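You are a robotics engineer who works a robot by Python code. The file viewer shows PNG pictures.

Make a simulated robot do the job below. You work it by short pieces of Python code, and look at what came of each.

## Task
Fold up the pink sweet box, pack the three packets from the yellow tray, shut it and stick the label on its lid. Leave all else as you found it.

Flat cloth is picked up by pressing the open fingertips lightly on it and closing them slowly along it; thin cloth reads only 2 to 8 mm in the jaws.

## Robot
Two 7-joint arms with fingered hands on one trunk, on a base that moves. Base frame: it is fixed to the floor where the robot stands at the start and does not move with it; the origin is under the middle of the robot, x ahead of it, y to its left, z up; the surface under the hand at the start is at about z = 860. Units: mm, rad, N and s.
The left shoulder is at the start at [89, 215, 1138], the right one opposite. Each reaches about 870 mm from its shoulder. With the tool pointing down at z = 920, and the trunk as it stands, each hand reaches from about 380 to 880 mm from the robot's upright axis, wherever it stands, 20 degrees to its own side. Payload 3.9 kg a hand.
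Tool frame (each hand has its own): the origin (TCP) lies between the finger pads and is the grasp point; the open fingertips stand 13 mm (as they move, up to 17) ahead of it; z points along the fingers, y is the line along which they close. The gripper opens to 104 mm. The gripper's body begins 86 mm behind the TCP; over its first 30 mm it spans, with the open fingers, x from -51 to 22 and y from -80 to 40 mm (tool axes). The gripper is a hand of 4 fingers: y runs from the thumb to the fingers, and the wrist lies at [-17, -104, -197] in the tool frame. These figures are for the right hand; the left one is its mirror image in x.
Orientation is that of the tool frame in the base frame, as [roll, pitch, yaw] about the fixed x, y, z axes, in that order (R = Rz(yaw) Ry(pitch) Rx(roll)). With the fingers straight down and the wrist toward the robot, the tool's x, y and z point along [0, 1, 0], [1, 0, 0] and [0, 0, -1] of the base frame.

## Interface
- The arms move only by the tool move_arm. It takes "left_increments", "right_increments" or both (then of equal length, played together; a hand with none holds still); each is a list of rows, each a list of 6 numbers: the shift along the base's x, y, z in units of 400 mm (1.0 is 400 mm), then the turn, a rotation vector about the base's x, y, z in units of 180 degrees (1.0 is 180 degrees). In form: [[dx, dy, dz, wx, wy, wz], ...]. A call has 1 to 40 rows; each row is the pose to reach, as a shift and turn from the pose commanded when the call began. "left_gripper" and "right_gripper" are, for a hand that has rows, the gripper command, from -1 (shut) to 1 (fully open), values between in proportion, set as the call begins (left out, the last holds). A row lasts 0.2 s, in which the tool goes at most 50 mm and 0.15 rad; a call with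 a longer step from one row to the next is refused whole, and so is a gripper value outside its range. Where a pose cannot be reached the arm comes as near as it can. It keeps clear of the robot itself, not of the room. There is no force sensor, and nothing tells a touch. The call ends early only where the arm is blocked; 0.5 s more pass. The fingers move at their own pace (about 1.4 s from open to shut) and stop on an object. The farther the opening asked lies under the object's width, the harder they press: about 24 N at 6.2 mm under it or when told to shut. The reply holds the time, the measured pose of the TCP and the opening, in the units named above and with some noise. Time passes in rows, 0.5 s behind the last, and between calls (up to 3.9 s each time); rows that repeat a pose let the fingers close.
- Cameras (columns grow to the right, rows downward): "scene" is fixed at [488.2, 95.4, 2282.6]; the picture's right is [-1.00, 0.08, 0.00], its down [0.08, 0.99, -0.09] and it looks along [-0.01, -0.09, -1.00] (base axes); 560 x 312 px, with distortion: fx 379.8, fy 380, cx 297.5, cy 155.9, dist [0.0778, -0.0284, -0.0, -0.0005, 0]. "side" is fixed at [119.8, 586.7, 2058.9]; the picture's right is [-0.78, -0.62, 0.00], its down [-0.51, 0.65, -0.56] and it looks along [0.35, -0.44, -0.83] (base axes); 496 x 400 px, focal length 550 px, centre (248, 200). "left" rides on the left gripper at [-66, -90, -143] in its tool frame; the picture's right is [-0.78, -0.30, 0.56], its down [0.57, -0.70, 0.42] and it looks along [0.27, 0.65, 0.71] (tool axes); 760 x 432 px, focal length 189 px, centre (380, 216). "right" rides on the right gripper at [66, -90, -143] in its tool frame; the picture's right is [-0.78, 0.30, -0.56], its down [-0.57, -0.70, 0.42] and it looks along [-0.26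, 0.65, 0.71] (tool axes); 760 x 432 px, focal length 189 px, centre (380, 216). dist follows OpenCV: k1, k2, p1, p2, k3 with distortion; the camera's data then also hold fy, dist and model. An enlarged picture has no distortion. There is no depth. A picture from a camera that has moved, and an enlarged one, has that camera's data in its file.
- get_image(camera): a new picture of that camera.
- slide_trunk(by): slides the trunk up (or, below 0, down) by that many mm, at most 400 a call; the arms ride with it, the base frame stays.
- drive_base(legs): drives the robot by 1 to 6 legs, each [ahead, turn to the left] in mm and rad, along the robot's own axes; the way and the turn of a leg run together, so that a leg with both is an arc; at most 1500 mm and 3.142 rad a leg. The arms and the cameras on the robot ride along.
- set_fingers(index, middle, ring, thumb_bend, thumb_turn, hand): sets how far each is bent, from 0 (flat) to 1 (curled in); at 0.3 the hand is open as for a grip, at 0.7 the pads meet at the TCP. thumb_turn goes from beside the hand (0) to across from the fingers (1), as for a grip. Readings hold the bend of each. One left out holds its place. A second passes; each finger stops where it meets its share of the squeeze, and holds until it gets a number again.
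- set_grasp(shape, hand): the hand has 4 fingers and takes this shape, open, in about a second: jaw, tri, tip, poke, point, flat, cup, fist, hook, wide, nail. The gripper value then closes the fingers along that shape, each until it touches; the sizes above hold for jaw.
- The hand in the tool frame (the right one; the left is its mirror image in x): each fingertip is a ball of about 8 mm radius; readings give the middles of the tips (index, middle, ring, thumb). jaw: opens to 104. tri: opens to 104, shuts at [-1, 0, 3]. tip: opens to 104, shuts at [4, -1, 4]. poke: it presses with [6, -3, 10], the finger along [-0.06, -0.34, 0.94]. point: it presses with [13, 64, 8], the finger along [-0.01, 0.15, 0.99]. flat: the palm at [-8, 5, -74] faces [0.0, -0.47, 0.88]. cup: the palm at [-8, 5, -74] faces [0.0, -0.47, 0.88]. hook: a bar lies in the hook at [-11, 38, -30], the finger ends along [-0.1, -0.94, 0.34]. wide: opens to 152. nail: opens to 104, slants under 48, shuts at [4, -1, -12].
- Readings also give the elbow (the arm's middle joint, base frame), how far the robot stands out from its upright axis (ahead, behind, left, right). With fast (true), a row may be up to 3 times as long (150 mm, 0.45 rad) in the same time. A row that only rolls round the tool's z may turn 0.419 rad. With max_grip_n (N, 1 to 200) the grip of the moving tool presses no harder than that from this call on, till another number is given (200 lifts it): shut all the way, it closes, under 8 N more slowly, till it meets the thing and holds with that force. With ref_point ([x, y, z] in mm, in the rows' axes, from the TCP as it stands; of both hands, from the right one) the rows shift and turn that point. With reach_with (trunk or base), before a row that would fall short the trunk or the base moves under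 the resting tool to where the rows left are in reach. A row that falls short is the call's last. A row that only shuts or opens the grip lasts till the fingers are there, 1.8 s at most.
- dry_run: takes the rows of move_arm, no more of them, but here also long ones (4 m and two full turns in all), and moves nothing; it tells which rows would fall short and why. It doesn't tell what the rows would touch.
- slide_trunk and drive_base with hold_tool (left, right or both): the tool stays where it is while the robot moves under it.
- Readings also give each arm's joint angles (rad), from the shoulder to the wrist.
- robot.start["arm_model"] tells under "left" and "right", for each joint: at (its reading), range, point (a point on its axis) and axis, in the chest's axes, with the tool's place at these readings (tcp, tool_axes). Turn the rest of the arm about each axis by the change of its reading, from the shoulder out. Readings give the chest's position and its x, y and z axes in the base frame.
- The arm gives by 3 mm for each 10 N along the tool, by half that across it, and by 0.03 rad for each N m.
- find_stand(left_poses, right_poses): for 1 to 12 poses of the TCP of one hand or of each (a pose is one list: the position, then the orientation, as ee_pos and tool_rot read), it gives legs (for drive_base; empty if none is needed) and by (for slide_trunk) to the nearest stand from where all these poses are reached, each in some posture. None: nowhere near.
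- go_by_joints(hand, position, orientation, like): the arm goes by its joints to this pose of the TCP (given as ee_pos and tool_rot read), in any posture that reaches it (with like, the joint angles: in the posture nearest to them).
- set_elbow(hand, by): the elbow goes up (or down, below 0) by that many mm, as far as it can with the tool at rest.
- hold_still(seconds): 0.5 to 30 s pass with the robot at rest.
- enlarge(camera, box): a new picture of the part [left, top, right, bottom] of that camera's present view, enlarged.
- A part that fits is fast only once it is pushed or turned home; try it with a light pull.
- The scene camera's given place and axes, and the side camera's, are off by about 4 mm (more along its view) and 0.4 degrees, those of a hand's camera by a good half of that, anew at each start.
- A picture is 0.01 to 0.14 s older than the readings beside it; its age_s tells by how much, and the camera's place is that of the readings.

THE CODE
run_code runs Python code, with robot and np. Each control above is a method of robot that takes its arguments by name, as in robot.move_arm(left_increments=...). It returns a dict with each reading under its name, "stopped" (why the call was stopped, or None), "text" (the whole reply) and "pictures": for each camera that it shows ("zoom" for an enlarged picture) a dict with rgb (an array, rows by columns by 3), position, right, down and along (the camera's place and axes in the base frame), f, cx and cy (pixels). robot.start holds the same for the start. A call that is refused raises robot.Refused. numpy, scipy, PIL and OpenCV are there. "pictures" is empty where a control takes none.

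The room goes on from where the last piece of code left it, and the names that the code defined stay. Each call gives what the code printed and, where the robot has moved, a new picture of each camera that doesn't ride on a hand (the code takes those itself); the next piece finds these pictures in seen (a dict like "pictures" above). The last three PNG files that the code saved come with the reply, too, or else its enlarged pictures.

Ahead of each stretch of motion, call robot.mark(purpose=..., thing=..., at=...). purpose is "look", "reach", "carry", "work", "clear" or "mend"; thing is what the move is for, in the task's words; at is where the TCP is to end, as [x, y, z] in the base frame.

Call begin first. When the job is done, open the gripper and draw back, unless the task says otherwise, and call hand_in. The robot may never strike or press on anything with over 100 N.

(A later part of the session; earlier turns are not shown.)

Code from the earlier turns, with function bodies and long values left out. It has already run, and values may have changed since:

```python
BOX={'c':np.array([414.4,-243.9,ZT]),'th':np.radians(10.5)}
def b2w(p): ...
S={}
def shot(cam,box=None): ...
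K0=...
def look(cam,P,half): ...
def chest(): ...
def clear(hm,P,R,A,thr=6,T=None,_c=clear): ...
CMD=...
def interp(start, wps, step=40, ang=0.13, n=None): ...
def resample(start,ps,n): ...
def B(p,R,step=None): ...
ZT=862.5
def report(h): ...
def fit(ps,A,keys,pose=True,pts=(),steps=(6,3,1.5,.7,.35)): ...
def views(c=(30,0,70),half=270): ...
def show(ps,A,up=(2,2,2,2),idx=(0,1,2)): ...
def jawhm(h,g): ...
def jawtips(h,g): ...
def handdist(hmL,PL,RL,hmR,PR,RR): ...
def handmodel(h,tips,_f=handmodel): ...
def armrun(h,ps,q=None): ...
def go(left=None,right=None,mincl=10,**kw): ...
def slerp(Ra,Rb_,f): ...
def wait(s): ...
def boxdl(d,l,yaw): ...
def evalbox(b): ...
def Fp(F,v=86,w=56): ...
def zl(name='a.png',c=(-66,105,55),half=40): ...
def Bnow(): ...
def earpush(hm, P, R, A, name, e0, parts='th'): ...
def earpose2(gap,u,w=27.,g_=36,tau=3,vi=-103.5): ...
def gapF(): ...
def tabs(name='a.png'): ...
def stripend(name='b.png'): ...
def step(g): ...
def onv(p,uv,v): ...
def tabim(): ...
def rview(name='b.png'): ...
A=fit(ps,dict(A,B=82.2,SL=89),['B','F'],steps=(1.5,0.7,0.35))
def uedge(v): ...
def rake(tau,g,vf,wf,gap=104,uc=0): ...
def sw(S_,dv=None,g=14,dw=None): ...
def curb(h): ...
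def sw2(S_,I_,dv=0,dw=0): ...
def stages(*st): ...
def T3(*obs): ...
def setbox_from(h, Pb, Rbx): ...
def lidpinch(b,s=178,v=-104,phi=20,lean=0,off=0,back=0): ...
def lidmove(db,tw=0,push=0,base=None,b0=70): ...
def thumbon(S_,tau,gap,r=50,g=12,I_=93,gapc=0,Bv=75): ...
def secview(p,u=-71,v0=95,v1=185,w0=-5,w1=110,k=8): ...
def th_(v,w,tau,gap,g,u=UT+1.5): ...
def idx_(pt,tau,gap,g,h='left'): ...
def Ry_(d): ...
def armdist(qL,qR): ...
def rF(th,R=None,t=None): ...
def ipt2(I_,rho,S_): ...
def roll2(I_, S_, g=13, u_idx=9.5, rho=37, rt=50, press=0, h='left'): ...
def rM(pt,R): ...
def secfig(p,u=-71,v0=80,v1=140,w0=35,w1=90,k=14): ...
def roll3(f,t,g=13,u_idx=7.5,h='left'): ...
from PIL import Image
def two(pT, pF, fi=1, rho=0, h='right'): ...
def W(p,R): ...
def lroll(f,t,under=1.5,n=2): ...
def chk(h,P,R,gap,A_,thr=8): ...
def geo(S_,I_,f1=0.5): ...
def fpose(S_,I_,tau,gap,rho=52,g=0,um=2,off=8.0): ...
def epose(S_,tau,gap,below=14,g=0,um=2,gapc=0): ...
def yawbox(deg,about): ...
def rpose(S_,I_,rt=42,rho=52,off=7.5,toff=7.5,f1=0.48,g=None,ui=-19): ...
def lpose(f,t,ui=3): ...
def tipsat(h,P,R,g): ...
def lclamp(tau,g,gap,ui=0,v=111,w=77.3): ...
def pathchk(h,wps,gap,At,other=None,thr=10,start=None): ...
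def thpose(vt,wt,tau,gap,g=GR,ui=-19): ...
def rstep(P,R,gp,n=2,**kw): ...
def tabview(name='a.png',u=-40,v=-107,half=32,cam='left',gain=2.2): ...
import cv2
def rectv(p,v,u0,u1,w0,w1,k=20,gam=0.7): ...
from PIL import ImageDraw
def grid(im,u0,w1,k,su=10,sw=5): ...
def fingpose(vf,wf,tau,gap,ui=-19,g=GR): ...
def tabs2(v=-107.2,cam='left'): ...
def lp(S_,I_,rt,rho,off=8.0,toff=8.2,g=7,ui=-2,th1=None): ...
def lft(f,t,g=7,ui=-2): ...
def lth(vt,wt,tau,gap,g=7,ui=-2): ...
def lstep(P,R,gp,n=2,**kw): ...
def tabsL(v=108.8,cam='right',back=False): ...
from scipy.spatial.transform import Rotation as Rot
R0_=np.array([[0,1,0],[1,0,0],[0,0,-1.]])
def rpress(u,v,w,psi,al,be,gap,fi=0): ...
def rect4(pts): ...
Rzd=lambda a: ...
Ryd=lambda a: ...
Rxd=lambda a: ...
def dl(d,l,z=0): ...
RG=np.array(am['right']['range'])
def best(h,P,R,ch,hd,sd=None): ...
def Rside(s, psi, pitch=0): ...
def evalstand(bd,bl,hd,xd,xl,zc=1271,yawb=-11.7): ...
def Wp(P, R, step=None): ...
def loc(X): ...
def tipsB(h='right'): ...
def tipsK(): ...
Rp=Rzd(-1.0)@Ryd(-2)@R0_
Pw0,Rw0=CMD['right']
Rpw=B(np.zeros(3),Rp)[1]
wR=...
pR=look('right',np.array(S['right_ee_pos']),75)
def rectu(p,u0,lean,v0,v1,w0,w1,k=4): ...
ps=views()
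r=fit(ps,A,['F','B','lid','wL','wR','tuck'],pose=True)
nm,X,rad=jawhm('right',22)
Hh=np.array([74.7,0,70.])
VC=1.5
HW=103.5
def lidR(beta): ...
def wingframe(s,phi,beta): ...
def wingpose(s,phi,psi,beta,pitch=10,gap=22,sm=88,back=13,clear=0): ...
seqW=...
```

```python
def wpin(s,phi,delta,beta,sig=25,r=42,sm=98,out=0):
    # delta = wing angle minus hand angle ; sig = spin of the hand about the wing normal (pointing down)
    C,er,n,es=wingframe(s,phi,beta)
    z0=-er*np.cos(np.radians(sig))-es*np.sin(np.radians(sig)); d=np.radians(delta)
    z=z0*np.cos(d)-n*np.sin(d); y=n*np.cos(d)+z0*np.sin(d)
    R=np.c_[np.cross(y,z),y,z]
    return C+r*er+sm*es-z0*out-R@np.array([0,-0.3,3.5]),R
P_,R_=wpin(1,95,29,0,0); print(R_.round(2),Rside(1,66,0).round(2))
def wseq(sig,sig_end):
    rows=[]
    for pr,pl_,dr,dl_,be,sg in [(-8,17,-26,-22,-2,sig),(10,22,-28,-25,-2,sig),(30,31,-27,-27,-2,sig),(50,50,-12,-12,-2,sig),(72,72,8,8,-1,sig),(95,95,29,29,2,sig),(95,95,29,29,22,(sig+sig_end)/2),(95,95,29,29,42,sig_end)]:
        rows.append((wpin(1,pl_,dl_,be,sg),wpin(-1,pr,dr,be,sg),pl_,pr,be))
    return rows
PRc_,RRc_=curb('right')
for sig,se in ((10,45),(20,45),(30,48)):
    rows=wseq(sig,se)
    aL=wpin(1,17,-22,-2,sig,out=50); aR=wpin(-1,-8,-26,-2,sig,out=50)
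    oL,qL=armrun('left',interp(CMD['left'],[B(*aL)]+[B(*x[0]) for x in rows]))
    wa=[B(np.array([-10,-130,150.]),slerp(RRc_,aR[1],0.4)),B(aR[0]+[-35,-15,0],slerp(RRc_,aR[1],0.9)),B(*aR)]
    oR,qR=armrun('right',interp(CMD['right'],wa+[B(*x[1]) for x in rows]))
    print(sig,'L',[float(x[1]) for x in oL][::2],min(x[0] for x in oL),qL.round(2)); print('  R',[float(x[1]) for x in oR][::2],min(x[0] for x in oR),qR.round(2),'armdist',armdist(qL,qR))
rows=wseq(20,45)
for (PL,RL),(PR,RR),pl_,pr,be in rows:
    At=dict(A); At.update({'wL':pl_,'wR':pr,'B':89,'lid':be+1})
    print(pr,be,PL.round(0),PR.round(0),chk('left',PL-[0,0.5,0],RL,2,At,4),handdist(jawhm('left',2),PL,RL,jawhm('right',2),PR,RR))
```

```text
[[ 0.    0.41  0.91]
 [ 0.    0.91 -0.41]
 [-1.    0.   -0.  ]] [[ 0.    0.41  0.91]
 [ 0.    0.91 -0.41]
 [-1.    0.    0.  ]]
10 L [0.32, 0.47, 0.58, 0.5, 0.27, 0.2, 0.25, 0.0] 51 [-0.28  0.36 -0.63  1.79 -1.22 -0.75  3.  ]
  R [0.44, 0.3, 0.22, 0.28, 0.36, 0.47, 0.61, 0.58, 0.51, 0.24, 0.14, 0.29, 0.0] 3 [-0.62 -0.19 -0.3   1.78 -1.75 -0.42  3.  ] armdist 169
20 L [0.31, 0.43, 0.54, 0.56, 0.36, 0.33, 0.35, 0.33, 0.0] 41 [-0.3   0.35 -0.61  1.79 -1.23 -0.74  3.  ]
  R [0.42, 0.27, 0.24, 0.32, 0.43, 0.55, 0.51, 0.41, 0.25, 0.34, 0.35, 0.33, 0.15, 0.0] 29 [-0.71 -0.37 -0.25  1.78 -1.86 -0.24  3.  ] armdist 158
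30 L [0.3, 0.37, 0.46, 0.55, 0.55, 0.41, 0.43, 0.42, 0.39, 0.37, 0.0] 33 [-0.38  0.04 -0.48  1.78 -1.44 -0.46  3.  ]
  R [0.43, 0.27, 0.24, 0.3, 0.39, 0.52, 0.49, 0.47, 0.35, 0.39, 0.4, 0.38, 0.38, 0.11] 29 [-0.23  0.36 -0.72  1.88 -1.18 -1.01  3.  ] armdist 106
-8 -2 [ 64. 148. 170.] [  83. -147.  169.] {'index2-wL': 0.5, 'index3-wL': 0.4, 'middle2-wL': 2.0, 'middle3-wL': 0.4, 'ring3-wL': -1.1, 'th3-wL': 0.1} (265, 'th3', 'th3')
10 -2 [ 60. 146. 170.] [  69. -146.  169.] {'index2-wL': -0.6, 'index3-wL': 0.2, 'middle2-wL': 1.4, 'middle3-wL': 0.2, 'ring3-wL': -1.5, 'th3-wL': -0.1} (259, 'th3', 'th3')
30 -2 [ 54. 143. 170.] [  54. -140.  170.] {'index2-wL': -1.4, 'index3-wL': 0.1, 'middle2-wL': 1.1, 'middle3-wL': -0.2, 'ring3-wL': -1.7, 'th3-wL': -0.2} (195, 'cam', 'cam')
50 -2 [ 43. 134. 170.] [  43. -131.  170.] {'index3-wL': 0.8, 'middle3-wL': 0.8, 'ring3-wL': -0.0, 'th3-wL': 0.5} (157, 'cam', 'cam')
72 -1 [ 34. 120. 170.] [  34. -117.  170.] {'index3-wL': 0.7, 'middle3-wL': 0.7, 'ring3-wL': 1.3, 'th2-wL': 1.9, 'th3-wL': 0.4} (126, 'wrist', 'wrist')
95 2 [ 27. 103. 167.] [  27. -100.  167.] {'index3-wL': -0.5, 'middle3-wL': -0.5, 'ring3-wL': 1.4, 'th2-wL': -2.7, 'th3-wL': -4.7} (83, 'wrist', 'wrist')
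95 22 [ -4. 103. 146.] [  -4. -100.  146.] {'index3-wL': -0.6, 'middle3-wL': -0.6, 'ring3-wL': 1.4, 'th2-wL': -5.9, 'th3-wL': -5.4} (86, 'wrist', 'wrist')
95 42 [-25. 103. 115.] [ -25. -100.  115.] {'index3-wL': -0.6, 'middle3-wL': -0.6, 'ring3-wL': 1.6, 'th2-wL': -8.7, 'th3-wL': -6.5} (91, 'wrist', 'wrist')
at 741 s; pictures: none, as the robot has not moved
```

```python
import inspect
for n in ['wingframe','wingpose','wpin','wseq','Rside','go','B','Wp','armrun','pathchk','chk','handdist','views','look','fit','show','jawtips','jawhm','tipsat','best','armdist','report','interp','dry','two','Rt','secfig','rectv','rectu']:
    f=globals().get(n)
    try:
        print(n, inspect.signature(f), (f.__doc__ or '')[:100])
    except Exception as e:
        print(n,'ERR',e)
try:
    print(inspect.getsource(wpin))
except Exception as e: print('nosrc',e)
print(BOX); print(A)
ps=views(b2w(np.array([20,0,120.])),220)
```

```text
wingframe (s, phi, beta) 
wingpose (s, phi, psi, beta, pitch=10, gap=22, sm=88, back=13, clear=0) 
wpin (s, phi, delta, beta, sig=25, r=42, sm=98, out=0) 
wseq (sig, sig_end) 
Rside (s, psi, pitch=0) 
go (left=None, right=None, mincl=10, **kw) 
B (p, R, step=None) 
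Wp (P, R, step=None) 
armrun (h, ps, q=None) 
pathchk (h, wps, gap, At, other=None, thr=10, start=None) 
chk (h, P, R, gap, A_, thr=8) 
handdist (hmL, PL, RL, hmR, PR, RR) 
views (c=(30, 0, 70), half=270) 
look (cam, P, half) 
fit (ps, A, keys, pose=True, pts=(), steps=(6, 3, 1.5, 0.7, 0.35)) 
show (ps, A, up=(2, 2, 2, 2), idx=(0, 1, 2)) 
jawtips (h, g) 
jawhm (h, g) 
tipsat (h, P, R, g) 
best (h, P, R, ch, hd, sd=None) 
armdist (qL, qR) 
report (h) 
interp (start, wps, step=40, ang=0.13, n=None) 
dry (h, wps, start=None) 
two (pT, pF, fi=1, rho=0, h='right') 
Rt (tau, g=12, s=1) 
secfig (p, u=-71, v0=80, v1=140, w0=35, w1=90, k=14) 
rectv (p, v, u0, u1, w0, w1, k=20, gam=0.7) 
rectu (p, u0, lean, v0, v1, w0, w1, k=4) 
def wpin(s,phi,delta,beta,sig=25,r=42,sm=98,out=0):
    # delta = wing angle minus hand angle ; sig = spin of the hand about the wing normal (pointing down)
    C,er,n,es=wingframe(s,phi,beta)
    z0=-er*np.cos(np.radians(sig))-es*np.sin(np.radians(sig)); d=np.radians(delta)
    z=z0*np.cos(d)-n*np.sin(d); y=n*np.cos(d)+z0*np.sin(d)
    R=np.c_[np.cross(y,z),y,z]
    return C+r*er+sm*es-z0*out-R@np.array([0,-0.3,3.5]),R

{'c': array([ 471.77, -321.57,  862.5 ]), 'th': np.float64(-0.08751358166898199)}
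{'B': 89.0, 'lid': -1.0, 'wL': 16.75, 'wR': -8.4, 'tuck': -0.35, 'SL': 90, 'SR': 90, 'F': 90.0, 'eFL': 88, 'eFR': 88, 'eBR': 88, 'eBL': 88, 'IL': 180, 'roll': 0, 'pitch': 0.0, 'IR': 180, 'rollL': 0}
at 741 s; pictures: 3419_zoom.png, 3421_zoom.png
```

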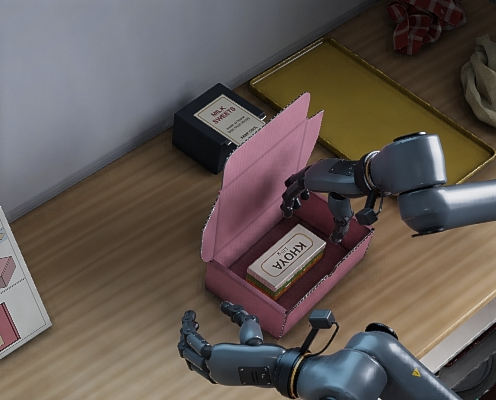

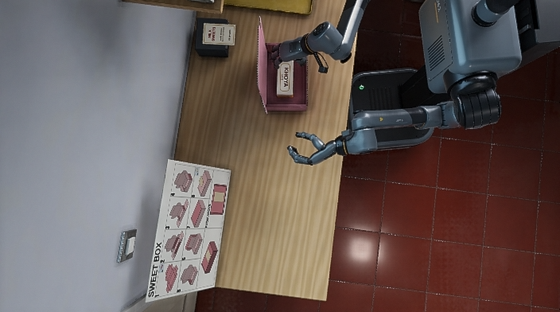

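```python
print(RG); print(Hh,VC,HW)
show(ps,A,idx=(0,1,2))
```

```text
[[-1.15  2.97]
 [-0.4   2.57]
 [-2.57  2.57]
 [ 0.03  2.51]
 [-2.86  2.86]
 [-2.01  2.01]
 [-3.    3.  ]]
[74.7  0.  70. ] 1.5 103.5
at 741 s; pictures: a.png, b.png, c.png
```

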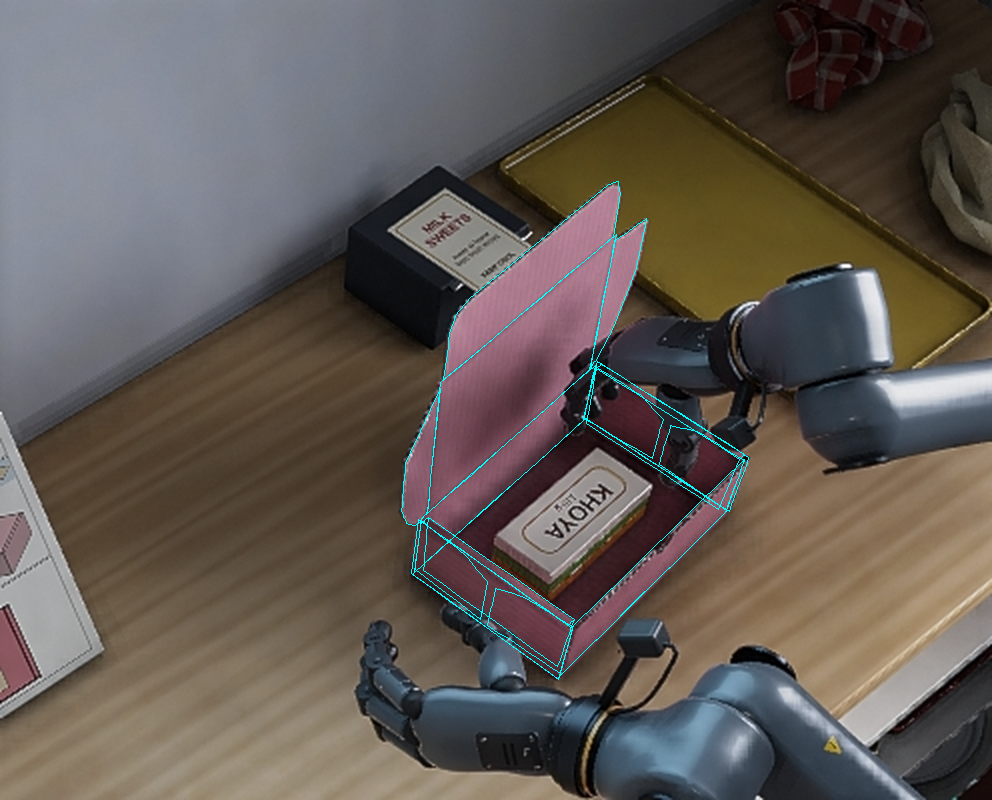

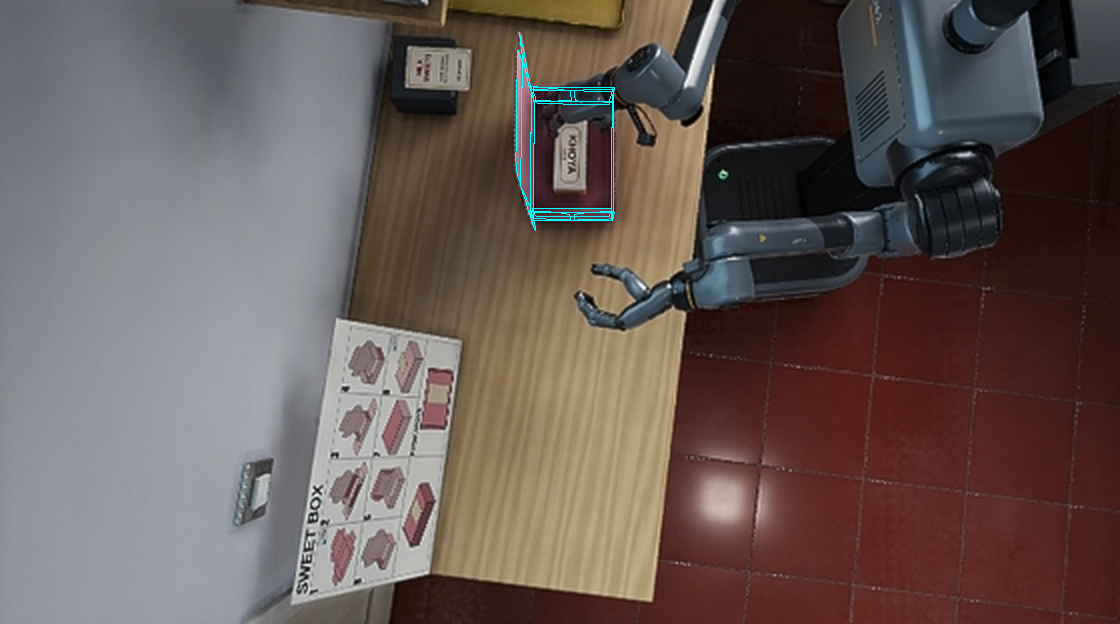

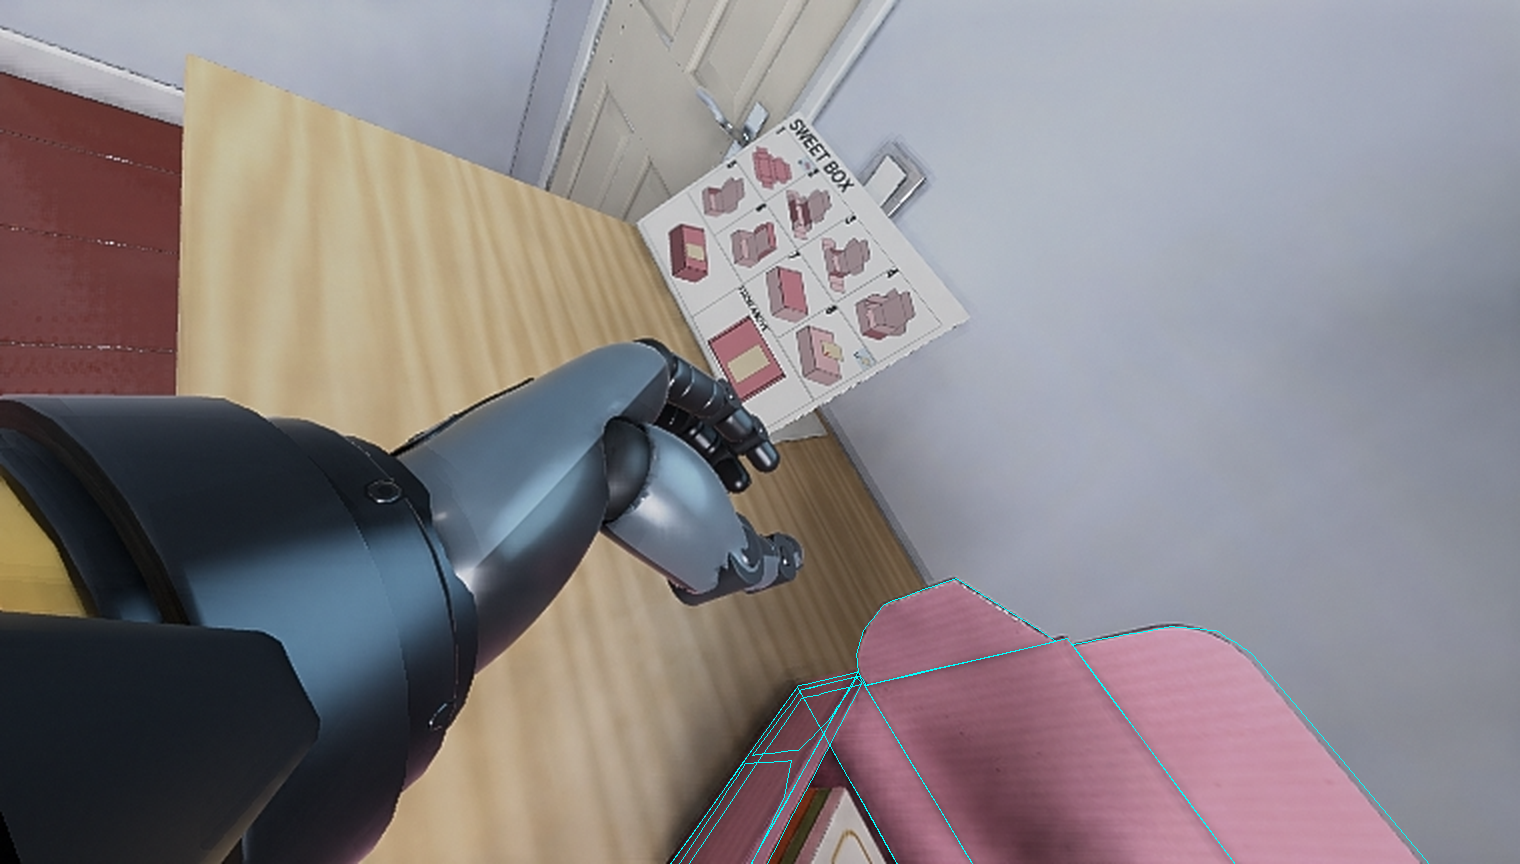

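```python
z1=shot('left',[300,50,500,225])
print(z1['rgb'].shape)
Image.fromarray(z1['rgb']).resize((z1['rgb'].shape[1]*2,z1['rgb'].shape[0]*2),Image.LANCZOS).rotate(55,expand=True).save('a.png')
for k in K0:
    try: print(k,K0[k]['rgb'].shape)
    except Exception as e: pass
```

```text
(432, 760, 3)
trayD (400, 496, 3)
labD (400, 496, 3)
labS (312, 560, 3)
R (432, 760, 3)
L (432, 760, 3)
signD (400, 496, 3)
signS (312, 560, 3)
trayR1 (432, 760, 3)
trayR1z (432, 760, 3)
labR1 (432, 760, 3)
signL2 (432, 760, 3)
signR2 (432, 760, 3)
labL2 (432, 760, 3)
at 741 s; pictures: a.png
```

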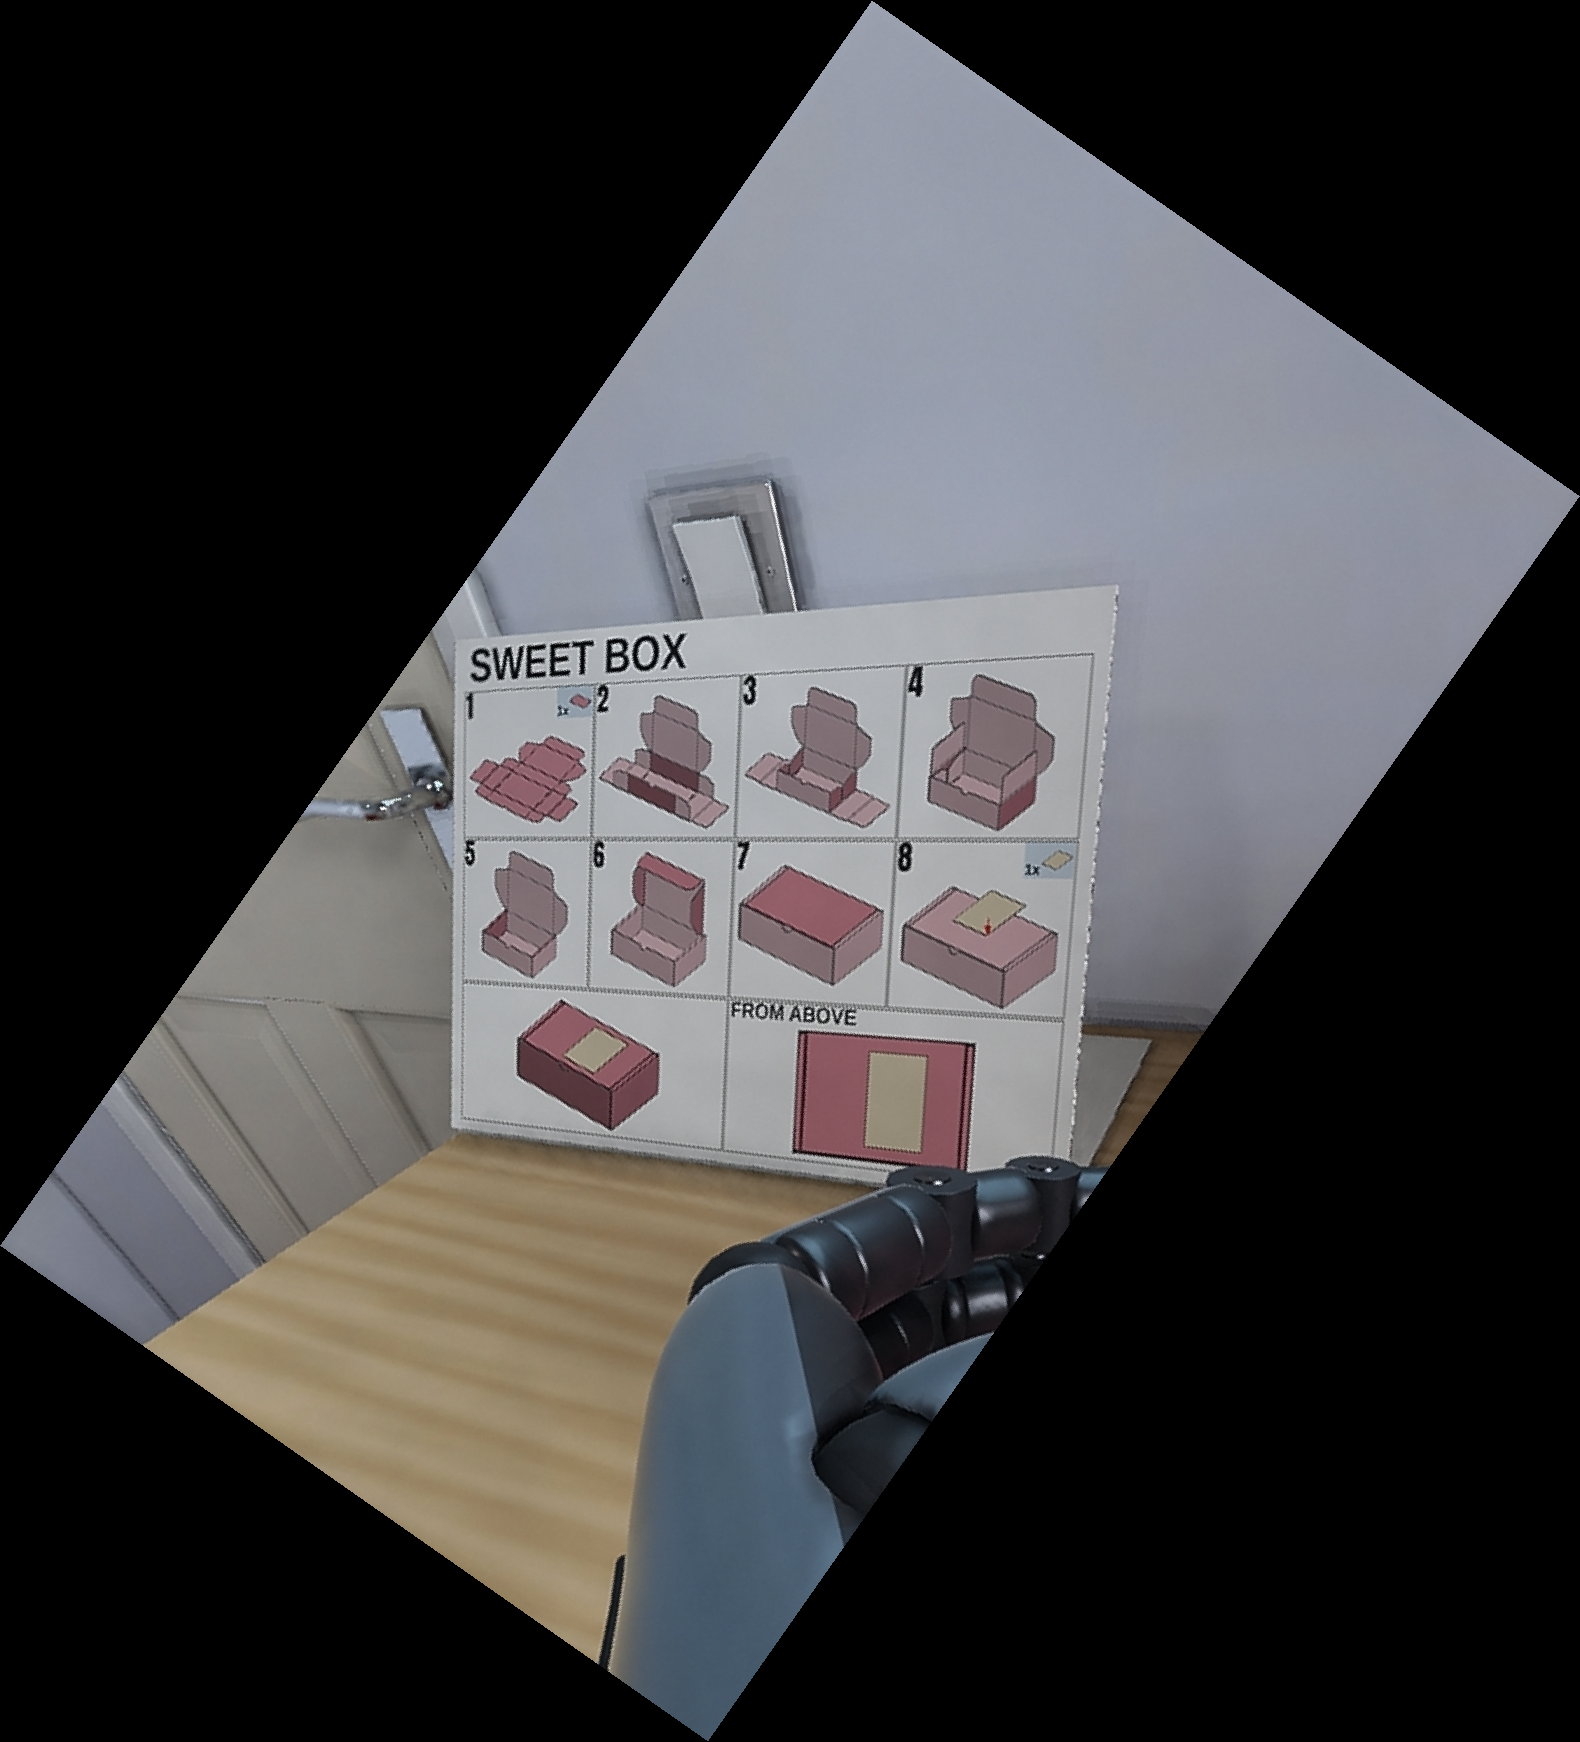

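```python
z2=shot('left',[312,143,438,215])
K0['signL3']=z2
Image.fromarray(z2['rgb']).resize((z2['rgb'].shape[1]*2,z2['rgb'].shape[0]*2),Image.LANCZOS).save('a.png')
z3=shot('left',[305,85,431,157]); K0['signL4']=z3
Image.fromarray(z3['rgb']).resize((z2['rgb'].shape[1]*2,z2['rgb'].shape[0]*2),Image.LANCZOS).save('b.png')
```

```text
at 741 s; pictures: a.png, b.png
```

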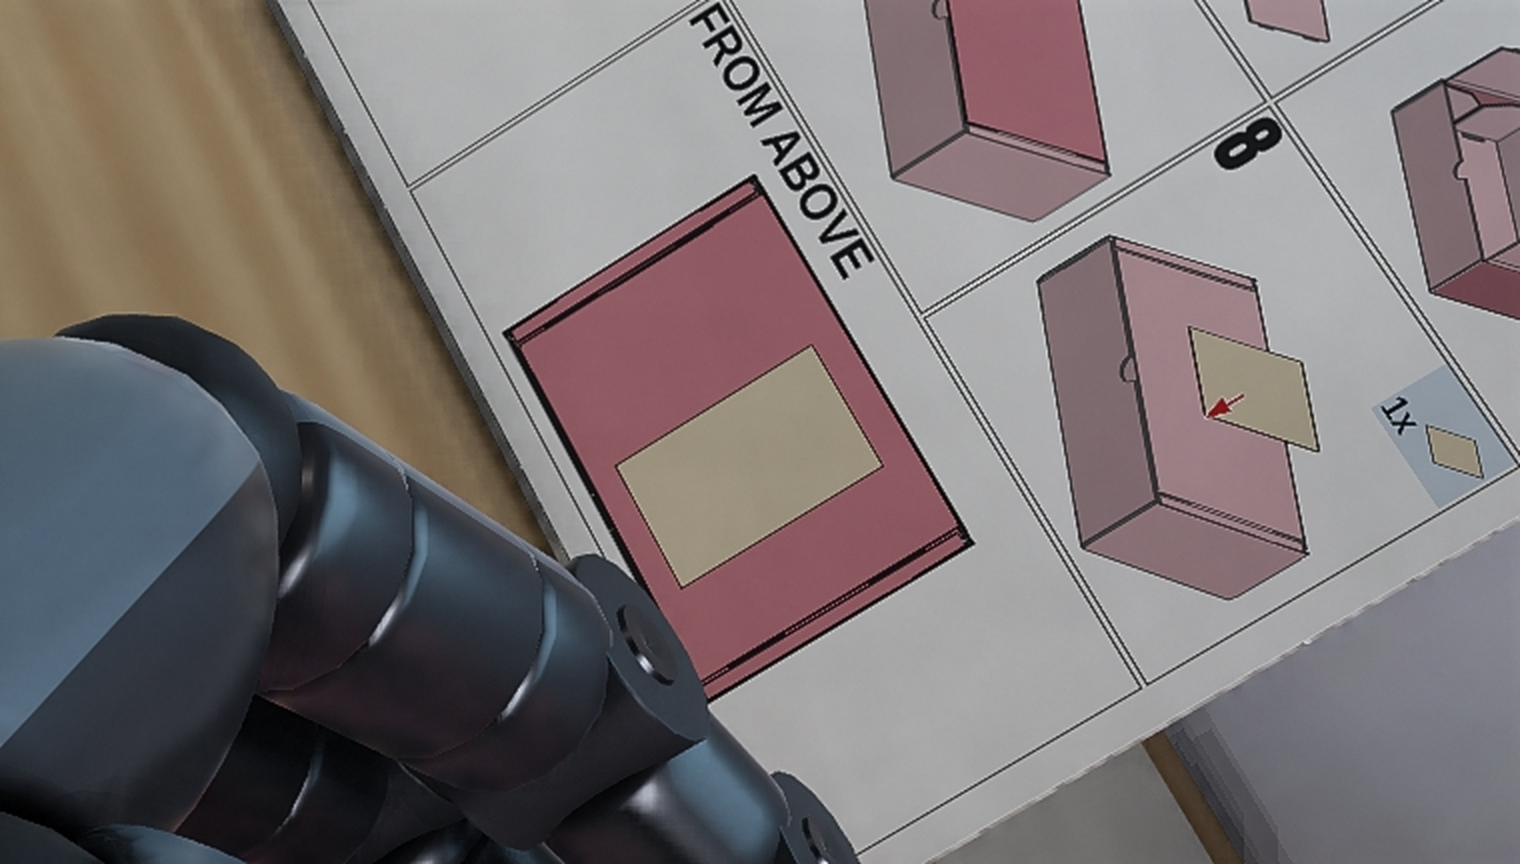

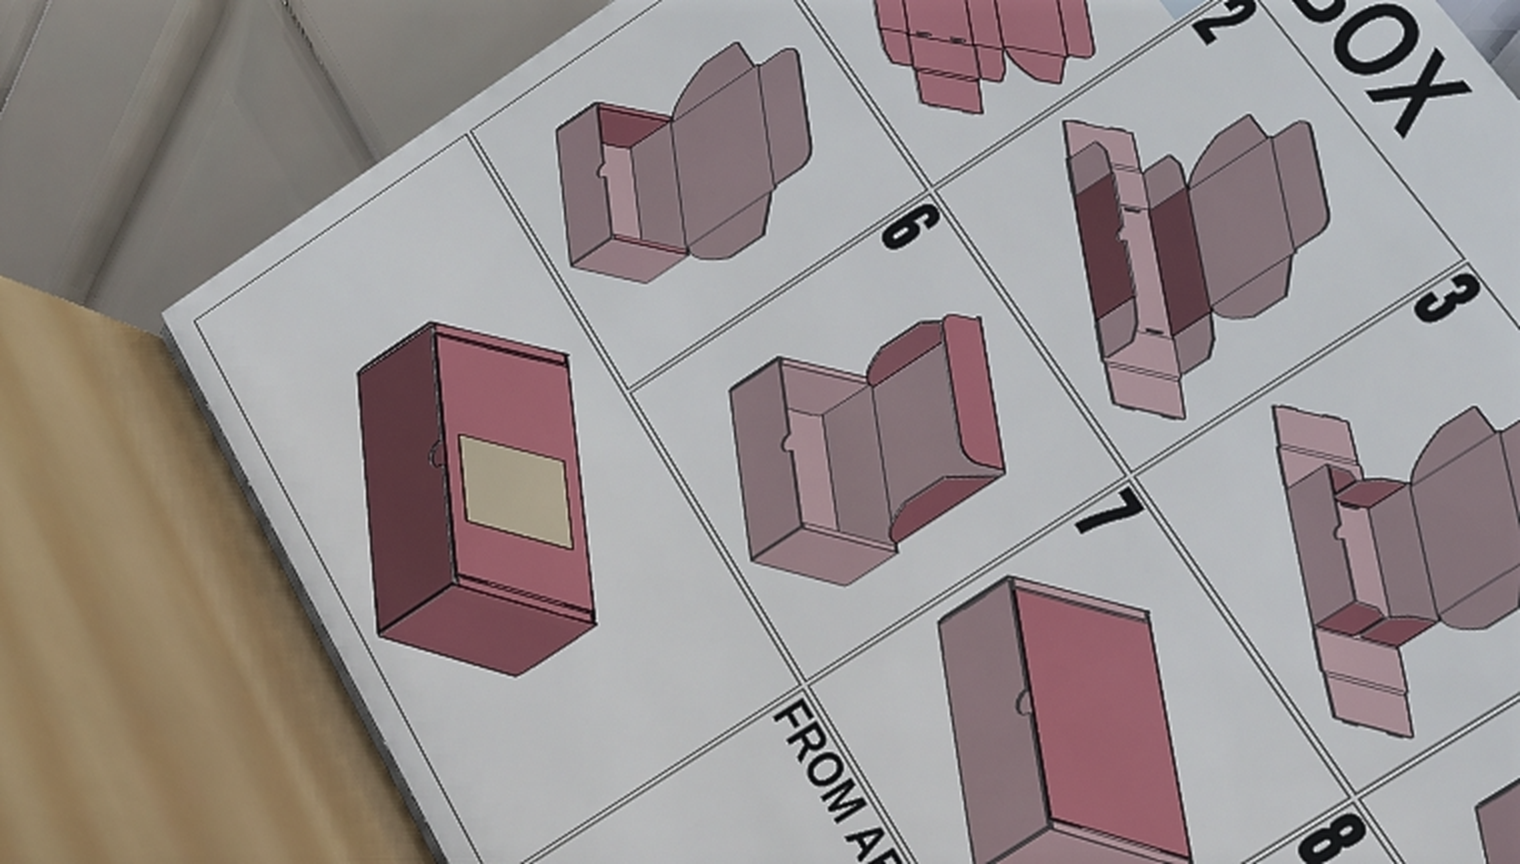

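```python
src=np.float32([(755,176),(973,544),(713,700),(503,333)]); dst=np.float32([(75,116),(75,-116),(-75,-116),(-75,116)])
Hm=cv2.getPerspectiveTransform(src,dst)
lab=cv2.perspectiveTransform(np.float32([[(812,345),(882,466),(682,588),(615,466)]]),Hm)[0]
print(lab.round(1),lab.mean(0))
```

```text
[[ 56.6  20.5]
 [ 56.  -55.2]
 [-60.6 -55.6]
 [-59.2  20.4]] [ -1.79 -17.46]
at 741 s; pictures: none, as the robot has not moved
```

```python
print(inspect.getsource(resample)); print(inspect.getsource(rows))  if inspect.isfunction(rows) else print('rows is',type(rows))
for h in ('left','right'): report(h)
print(S.keys())
def wseq2(sig=25,pend=18,r=46,sm=102,bend=42,psi_end=67):
    out=[]
    for pr,pl_,psr,psl,be,pit in [(-8,17,18,39,-2,sig),(10,22,38,47,-2,sig),(30,31,56,57,-2,sig),(50,50,62,62,-2,sig),(72,72,65,65,-1,sig),(95,95,psi_end,psi_end,2,sig),(95,95,psi_end,psi_end,16,sig-2),(94,94,psi_end,psi_end,30,(sig+pend)/2),(90,90,psi_end,psi_end,bend,pend)]:
        out.append((wpin(1,pl_,pl_-psl,be,pit+be,r,sm),wpin(-1,pr,pr-psr,be,pit+be,r,sm),pl_,pr,be))
    return out
def evalseq(sq,qL=None,qR=None,verbose=True):
    ch,hd=chest()
    aL=wpin(1,17,-22,-2,23,46,102,50); aR=wpin(-1,-8,-26,-2,23,46,102,50)
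    oL,qL=armrun('left',interp(CMD['left'],[B(*aL)]))
    oR,qR=armrun('right',interp(CMD['right'],[B((-10,-130,150),slerp(curb('right')[1],aR[1],0.5)),B(aR[0]+[-35,-15,0],aR[1]),B(*aR)]))
    pL=B(*aL); pR=B(*aR)
    for L_,R_,pl_,pr,be in sq:
        oL,qL=armrun('left',interp(pL,[B(*L_)],20,0.08),qL); oR,qR=armrun('right',interp(pR,[B(*R_)],20,0.08),qR); pL=B(*L_); pR=B(*R_)
        At=dict(A,wL=pl_,wR=pr,lid=be+1)
        print(pl_,pr,be,'L',L_[0].round(0),oL[-1],'R',R_[0].round(0),oR[-1],'arm',armdist(qL,qR),handdist(jawhm('left',3),*L_,jawhm('right',3),*R_))
        if verbose: print('     ',np.round(qL,2),np.round(qR,2),'\n     ',chk('right',*R_,3,At,8))
    return qL,qR
_=evalseq(wseq2())
```

```text
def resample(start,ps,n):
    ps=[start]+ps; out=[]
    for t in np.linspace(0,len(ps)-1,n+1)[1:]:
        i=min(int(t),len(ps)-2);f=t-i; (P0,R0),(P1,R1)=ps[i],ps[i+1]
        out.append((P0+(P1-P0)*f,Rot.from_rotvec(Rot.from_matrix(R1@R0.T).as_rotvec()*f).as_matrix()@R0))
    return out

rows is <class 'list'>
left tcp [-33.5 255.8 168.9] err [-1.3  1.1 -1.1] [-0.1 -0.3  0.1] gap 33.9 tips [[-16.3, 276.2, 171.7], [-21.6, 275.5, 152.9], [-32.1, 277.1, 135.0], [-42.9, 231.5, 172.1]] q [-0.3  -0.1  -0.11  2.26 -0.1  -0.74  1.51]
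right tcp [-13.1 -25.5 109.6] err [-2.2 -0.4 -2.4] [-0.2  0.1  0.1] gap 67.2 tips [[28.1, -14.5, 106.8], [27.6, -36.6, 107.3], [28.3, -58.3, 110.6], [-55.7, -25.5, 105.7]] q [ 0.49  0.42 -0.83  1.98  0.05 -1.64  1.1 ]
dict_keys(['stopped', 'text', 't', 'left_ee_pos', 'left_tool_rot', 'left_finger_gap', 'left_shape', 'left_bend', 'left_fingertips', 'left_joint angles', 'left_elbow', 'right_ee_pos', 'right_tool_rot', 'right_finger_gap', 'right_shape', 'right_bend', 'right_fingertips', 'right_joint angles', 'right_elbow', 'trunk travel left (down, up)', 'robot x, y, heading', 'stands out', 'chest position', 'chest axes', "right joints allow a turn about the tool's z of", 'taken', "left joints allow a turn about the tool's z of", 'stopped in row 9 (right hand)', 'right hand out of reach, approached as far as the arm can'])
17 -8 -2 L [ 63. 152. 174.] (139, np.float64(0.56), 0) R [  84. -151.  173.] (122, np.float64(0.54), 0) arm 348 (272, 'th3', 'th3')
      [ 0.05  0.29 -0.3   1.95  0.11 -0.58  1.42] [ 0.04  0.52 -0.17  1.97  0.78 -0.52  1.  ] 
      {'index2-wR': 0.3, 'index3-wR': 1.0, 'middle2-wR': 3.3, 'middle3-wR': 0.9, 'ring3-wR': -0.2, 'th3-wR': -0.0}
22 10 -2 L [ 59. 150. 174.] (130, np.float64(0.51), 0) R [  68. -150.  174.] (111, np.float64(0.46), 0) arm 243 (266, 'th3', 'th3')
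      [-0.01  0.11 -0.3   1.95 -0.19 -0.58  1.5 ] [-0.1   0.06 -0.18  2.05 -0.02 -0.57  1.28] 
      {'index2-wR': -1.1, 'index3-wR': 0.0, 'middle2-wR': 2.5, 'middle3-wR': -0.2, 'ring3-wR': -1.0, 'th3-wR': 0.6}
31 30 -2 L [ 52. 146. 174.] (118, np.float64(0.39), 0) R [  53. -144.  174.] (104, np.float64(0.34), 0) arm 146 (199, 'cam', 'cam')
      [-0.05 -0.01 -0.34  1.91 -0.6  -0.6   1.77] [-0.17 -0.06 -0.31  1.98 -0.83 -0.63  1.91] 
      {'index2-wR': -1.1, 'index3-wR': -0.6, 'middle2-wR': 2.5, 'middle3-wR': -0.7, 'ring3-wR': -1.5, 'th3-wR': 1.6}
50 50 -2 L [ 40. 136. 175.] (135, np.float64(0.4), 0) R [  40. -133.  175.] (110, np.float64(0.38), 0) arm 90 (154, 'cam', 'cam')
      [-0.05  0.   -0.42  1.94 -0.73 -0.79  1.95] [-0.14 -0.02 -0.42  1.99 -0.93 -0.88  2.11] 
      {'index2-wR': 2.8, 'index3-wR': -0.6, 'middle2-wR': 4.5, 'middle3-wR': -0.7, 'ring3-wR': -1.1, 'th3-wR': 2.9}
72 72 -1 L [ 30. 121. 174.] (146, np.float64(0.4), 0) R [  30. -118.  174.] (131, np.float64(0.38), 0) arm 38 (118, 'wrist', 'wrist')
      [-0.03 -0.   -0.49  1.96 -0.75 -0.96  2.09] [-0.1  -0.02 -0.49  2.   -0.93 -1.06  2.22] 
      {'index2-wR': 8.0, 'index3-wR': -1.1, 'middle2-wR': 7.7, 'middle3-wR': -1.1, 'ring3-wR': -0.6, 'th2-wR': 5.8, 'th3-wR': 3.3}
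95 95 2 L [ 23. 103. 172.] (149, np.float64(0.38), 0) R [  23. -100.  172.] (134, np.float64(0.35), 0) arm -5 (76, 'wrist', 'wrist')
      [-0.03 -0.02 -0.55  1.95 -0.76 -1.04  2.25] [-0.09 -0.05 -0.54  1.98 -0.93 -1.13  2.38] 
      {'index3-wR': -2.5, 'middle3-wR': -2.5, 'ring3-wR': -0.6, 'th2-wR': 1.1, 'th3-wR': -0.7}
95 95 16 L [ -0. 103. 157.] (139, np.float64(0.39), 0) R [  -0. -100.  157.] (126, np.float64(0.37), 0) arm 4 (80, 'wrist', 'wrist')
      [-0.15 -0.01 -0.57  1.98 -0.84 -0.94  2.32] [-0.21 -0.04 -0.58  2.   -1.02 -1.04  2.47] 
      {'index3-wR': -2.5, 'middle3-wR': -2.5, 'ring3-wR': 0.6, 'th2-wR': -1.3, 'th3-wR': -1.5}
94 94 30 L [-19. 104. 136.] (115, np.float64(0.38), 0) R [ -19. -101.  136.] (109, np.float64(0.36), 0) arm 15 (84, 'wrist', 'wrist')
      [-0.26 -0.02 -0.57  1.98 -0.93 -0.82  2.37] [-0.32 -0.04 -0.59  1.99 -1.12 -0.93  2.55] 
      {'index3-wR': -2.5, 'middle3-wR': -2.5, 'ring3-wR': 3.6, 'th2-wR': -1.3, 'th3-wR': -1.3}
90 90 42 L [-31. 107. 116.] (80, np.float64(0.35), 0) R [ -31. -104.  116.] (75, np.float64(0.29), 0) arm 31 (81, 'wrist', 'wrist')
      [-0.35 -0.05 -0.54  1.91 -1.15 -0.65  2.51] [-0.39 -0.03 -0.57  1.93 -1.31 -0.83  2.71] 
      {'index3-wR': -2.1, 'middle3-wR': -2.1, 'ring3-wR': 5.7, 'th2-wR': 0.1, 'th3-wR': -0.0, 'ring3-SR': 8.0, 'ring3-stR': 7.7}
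at 741 s; pictures: none, as the robot has not moved
```

```python
def rows(start,ps): return [[*map(float,(P-start[0])/400),*map(float,Rot.from_matrix(R@start[1].T).as_rotvec()/np.pi)] for P,R in ps]
print(S['left_bend'],S['right_bend'],S['left_fingertips'],S['right_fingertips'])
print(Rp.round(2),R0_)
# test rows() against a dry run: the last row's pose
Pc,Rc=curb('right')
print(robot.dry_run(right_increments=rows(CMD['right'],interp(CMD['right'],[B(Pc+[0,0,30],Rc)])))['text'])
```

```text
[0.57, 0.57, 0.57, 0.57, 1.0] [0.44, 0.45, 0.45, 0.44, 0.99] [[-8.6, 25.3, 3.3], [10.9, 25.4, 4.8], [31.3, 25.0, 0.5], [0.2, -26.0, 3.3]] [[10.9, 41.1, 4.1], [-11.2, 40.6, 3.7], [-32.9, 41.3, 0.5], [0.2, -42.7, 2.6]]
[[ 0.02  1.    0.03]
 [ 1.   -0.02 -0.  ]
 [ 0.    0.03 -1.  ]] [[ 0.  1.  0.]
 [ 1.  0.  0.]
 [ 0.  0. -1.]]
every row is in reach
right fingertips at the last pose, as now bent (base frame): [[499.0, -338.0, 1000.0], [497.0, -360.0, 1000.0], [495.0, -382.0, 1004.0], [414.0, -342.0, 998.0]]
at 741 s; pictures: scene, side
```

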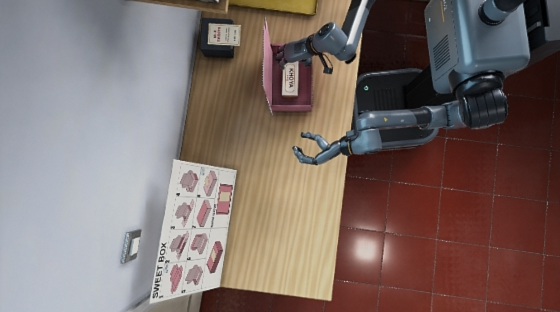

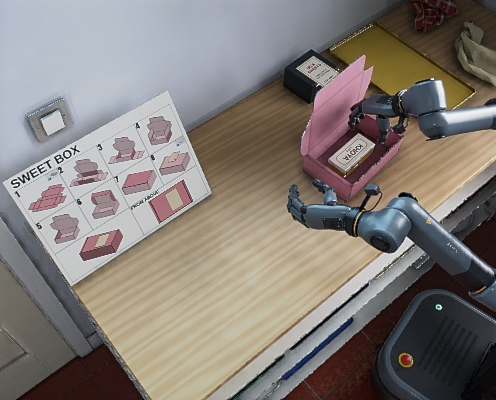

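```python
def wfin(s,phi,psi,beta,pitch,r=41,sm=101,off=8.6,tm=None):
    # index and middle tips press on the wing's outer face
    R=wpin(s,phi,phi-psi,beta,pitch+beta)[1]
    C,er,n,es=wingframe(s,phi,beta)
    tm=np.array([2.*s,8.5,4]) if tm is None else tm
    return C+r*er+sm*es+n*off-R@tm,R
def openhm(h,thumb=(0,-75,-6),ring=(-35,60,0.3)):
    t=np.array([[7,8.5,4],[-11,8.5,4],ring,thumb],float)*([-1,1,1] if h=='left' else 1)
    return handmodel(h,t),t
RW,SM=44,100
P1=[(-8,17,18,39,-2),(10,22,38,47,-2),(30,31,54,55,-2),(50,50,57,57,-2),(66,66,56,56,-1),(80,80,55,55,0)]
seq1=[(wpin(1,pl_,pl_-psl,be,25+be,RW,SM),wpin(-1,pr,pr-psr,be,25+be,RW,SM),pl_,pr,be) for pr,pl_,psr,psl,be in P1]
P2=[(80,55,0,25),(96,47,6,25),(96,42,20,24),(95,40,35,22),(91,38,50,20)]
seq2=[(wfin(1,ph,ps_,be,pi_),wfin(-1,ph,ps_,be,pi_),ph,ph,be) for ph,ps_,be,pi_ in P2]
aL=wpin(1,17,-22,-2,23,RW,SM,45); aR=wpin(-1,-8,-26,-2,23,RW,SM,45)
appR=[B((-14,-60,150),slerp(curb('right')[1],aR[1],0.25)),B((0,-140,185),slerp(curb('right')[1],aR[1],0.65)),B(aR[0]+[-25,-10,0],aR[1]),B(*aR)]
appL=[B(*aL)]
print(aL[0].round(),aR[0].round())
oL,qL=armrun('left',interp(CMD['left'],appL)); oR,qR=armrun('right',interp(CMD['right'],appR)); print(oL,oR)
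pathchk('right',appR+[B(*seq1[0][1])],32,A,thr=14)
pathchk('left',appL+[B(*seq1[0][0])],32,A,thr=14)
pL=B(*aL); pR=B(*aR)
for i,(L_,R_,pl_,pr,be) in enumerate(seq1+seq2):
    oL,qL=armrun('left',interp(pL,[B(*L_)],20,0.08),qL); oR,qR=armrun('right',interp(pR,[B(*R_)],20,0.08),qR); pL=B(*L_); pR=B(*R_)
    At=dict(A,wL=pl_,wR=pr,lid=be+1)
    hL,hR=(jawhm('left',3),jawhm('right',3)) if i<len(seq1) else (openhm('left')[0],openhm('right',(0,-60,1))[0])
    print(pl_,pr,be,'L',L_[0].round(0),oL[-1],'R',R_[0].round(0),oR[-1],'arm',armdist(qL,qR),handdist(hL,*L_,hR,*R_))
    print('     ',{k:round(v,1) for k,v in clear(hL,*L_,At,10).items()})
```

```text
[ 52. 189. 190.] [  90. -190.  188.]
[(181, np.float64(0.3), 0), (171, np.float64(0.34), 0), (171, np.float64(0.39), 0), (161, np.float64(0.44), 0), (165, np.float64(0.49), 0)] [(135, np.float64(0.43), 0), (155, np.float64(0.37), 0), (156, np.float64(0.31), 0), (153, np.float64(0.26), 0), (151, np.float64(0.22), 0), (164, np.float64(0.2), 0), (177, np.float64(0.2), 0), (158, np.float64(0.25), 0), (155, np.float64(0.32), 0), (152, np.float64(0.39), 0), (149, np.float64(0.46), 0), (138, np.float64(0.54), 0)]
0 [-12. -37. 125.] {} None
1 [-13. -48. 137.] {} None
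2 [-14. -60. 150.] {} None
3 [-10. -80. 159.] {} None
4 [  -7. -100.  167.] {} None
5 [  -3. -120.  176.] {} None
6 [   0. -140.  185.] {} None
7 [  16. -155.  186.] {} None
8 [  32. -170.  187.] {} None
9 [  49. -185.  188.] {} None
10 [  65. -200.  188.] {} None
11 [  90. -190.  188.] {} None
12 [  87. -169.  180.] {'th3-wR': 13.3} None
13 [  84. -149.  171.] {'index2-wR': 13.7, 'index3-wR': 13.8, 'middle3-wR': 13.5, 'ring3-wR': 13.2, 'th3-wR': 13.1} None
0 [-15. 242. 174.] {} None
1 [  1. 229. 178.] {} None
2 [ 18. 215. 182.] {} None
3 [ 35. 202. 186.] {} None
4 [ 52. 189. 190.] {} None
5 [ 58. 170. 181.] {'th3-wL': 14.0} None
6 [ 63. 150. 172.] {'th3-wL': 13.9} None
17 -8 -2 L [ 63. 150. 172.] (137, np.float64(0.57), 0) R [  84. -149.  171.] (118, np.float64(0.54), 0) arm 345 (269, 'th3', 'th3')
      {'index2-wL': 1.5, 'index3-wL': 1.0, 'middle2-wL': 4.5, 'middle3-wL': 1.0, 'ring3-wL': 0.3, 'th3-wL': 0.4}
22 10 -2 L [ 60. 148. 172.] (128, np.float64(0.51), 0) R [  69. -148.  172.] (111, np.float64(0.45), 0) arm 239 (262, 'th3', 'th3')
      {'index2-wL': 0.5, 'index3-wL': 0.9, 'middle2-wL': 4.0, 'middle3-wL': 0.8, 'ring3-wL': 0.1, 'th3-wL': 0.2}
31 30 -2 L [ 53. 145. 172.] (121, np.float64(0.39), 0) R [  54. -142.  172.] (106, np.float64(0.35), 0) arm 153 (208, 'cam', 'cam')
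      {'index2-wL': 0.9, 'index3-wL': 1.0, 'middle2-wL': 4.2, 'middle3-wL': 1.0, 'ring3-wL': 0.3, 'th3-wL': 0.2}
50 50 -2 L [ 42. 135. 173.] (143, np.float64(0.43), 0) R [  42. -132.  173.] (115, np.float64(0.41), 0) arm 116 (184, 'cam', 'cam')
      {'index2-wL': 6.8, 'index3-wL': 1.8, 'middle2-wL': 7.4, 'middle3-wL': 1.7, 'ring3-wL': 1.4, 'th2-wL': 7.0, 'th3-wL': 0.7}
66 66 -1 L [ 34. 125. 172.] (153, np.float64(0.47), 0) R [  34. -122.  172.] (136, np.float64(0.43), 0) arm 102 (184, 'cam', 'cam')
      {'index3-wL': 1.6, 'middle3-wL': 1.6, 'ring3-wL': 2.3, 'th2-wL': 2.1, 'th3-wL': 0.4}
80 80 0 L [ 29. 115. 171.] (158, np.float64(0.47), 0) R [  29. -112.  171.] (140, np.float64(0.43), 0) arm 91 (186, 'wrist', 'wrist')
      {'index3-wL': 0.7, 'middle3-wL': 0.7, 'ring3-wL': 2.4, 'th2-wL': -1.2, 'th3-wL': -3.1}
80 80 0 L [ 29. 116. 176.] (162, np.float64(0.47), 0) R [  29. -113.  176.] (143, np.float64(0.42), 0) arm 93 (104, 'th3', 'th3')
      {'index3-wL': 0.7, 'middle3-wL': 0.7}
96 96 6 L [ 16. 106. 172.] (163, np.float64(0.4), 0) R [  16. -103.  172.] (144, np.float64(0.35), 0) arm 136 (100, 'th3', 'th3')
      {'index3-wL': 0.7, 'middle3-wL': 0.7}
96 96 20 L [ -6. 107. 156.] (161, np.float64(0.36), 0) R [  -6. -104.  156.] (142, np.float64(0.31), 0) arm 178 (112, 'th3', 'th3')
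      {'index3-wL': 0.6, 'middle3-wL': 0.6}
95 95 35 L [-25. 108. 134.] (140, np.float64(0.37), 0) R [ -25. -105.  134.] (128, np.float64(0.32), 0) arm 199 (119, 'th3', 'th3')
      {'index3-wL': 0.6, 'middle3-wL': 0.6}
91 91 50 L [-37. 111. 108.] (112, np.float64(0.4), 0) R [ -37. -108.  108.] (103, np.float64(0.37), 0) arm 210 (125, 'th3', 'th3')
      {'index3-wL': 0.7, 'middle3-wL': 0.7}
at 741 s; pictures: none, as the robot has not moved
```

```python
robot.mark(purpose='reach',thing="the pink sweet box's lid wings",at=[float(x) for x in b2w(seq1[0][1][0])])
comp=np.array([2.,0,2.])
r=go(left=appL+[B(seq1[0][0][0]+[1.5,0,1.5],seq1[0][0][1],25)],right=appR+[B(seq1[0][1][0]+comp,seq1[0][1][1],25)],lg=32,rg=32)
ps=views((40,0,140),220)
show(ps,A,idx=(0,2,3),up=(2,1.5,1.5,1.5)) if False else show(ps,A,idx=(0,2,3))
```

```text
left arm over table 140 margin 0.33
right arm over table 119 margin 0.2
t 744.6 rows 14
left tcp [ 63.8 150.1 171.9] err [-1.2  0.4 -1.4] [-0.  -0.1  0.2] gap 32.7 tips [[86.8, 158.7, 182.3], [83.0, 166.1, 163.2], [77.9, 176.7, 145.3], [45.8, 133.6, 168.2]] q [ 0.05  0.28 -0.3   1.95  0.11 -0.57  1.42]
right tcp [  83.5 -149.2  171.3] err [-2.  -0.5 -1.7] [-0.   0.2 -0.1] gap 32.3 tips [[107.5, -148.9, 181.2], [106.3, -156.1, 162.6], [107.3, -168.5, 145.1], [61.0, -141.1, 167.3]] q [ 0.03  0.45 -0.14  1.97  0.79 -0.56  0.93]
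at 745 s; pictures: scene, side, a.png, b.png, c.png
```

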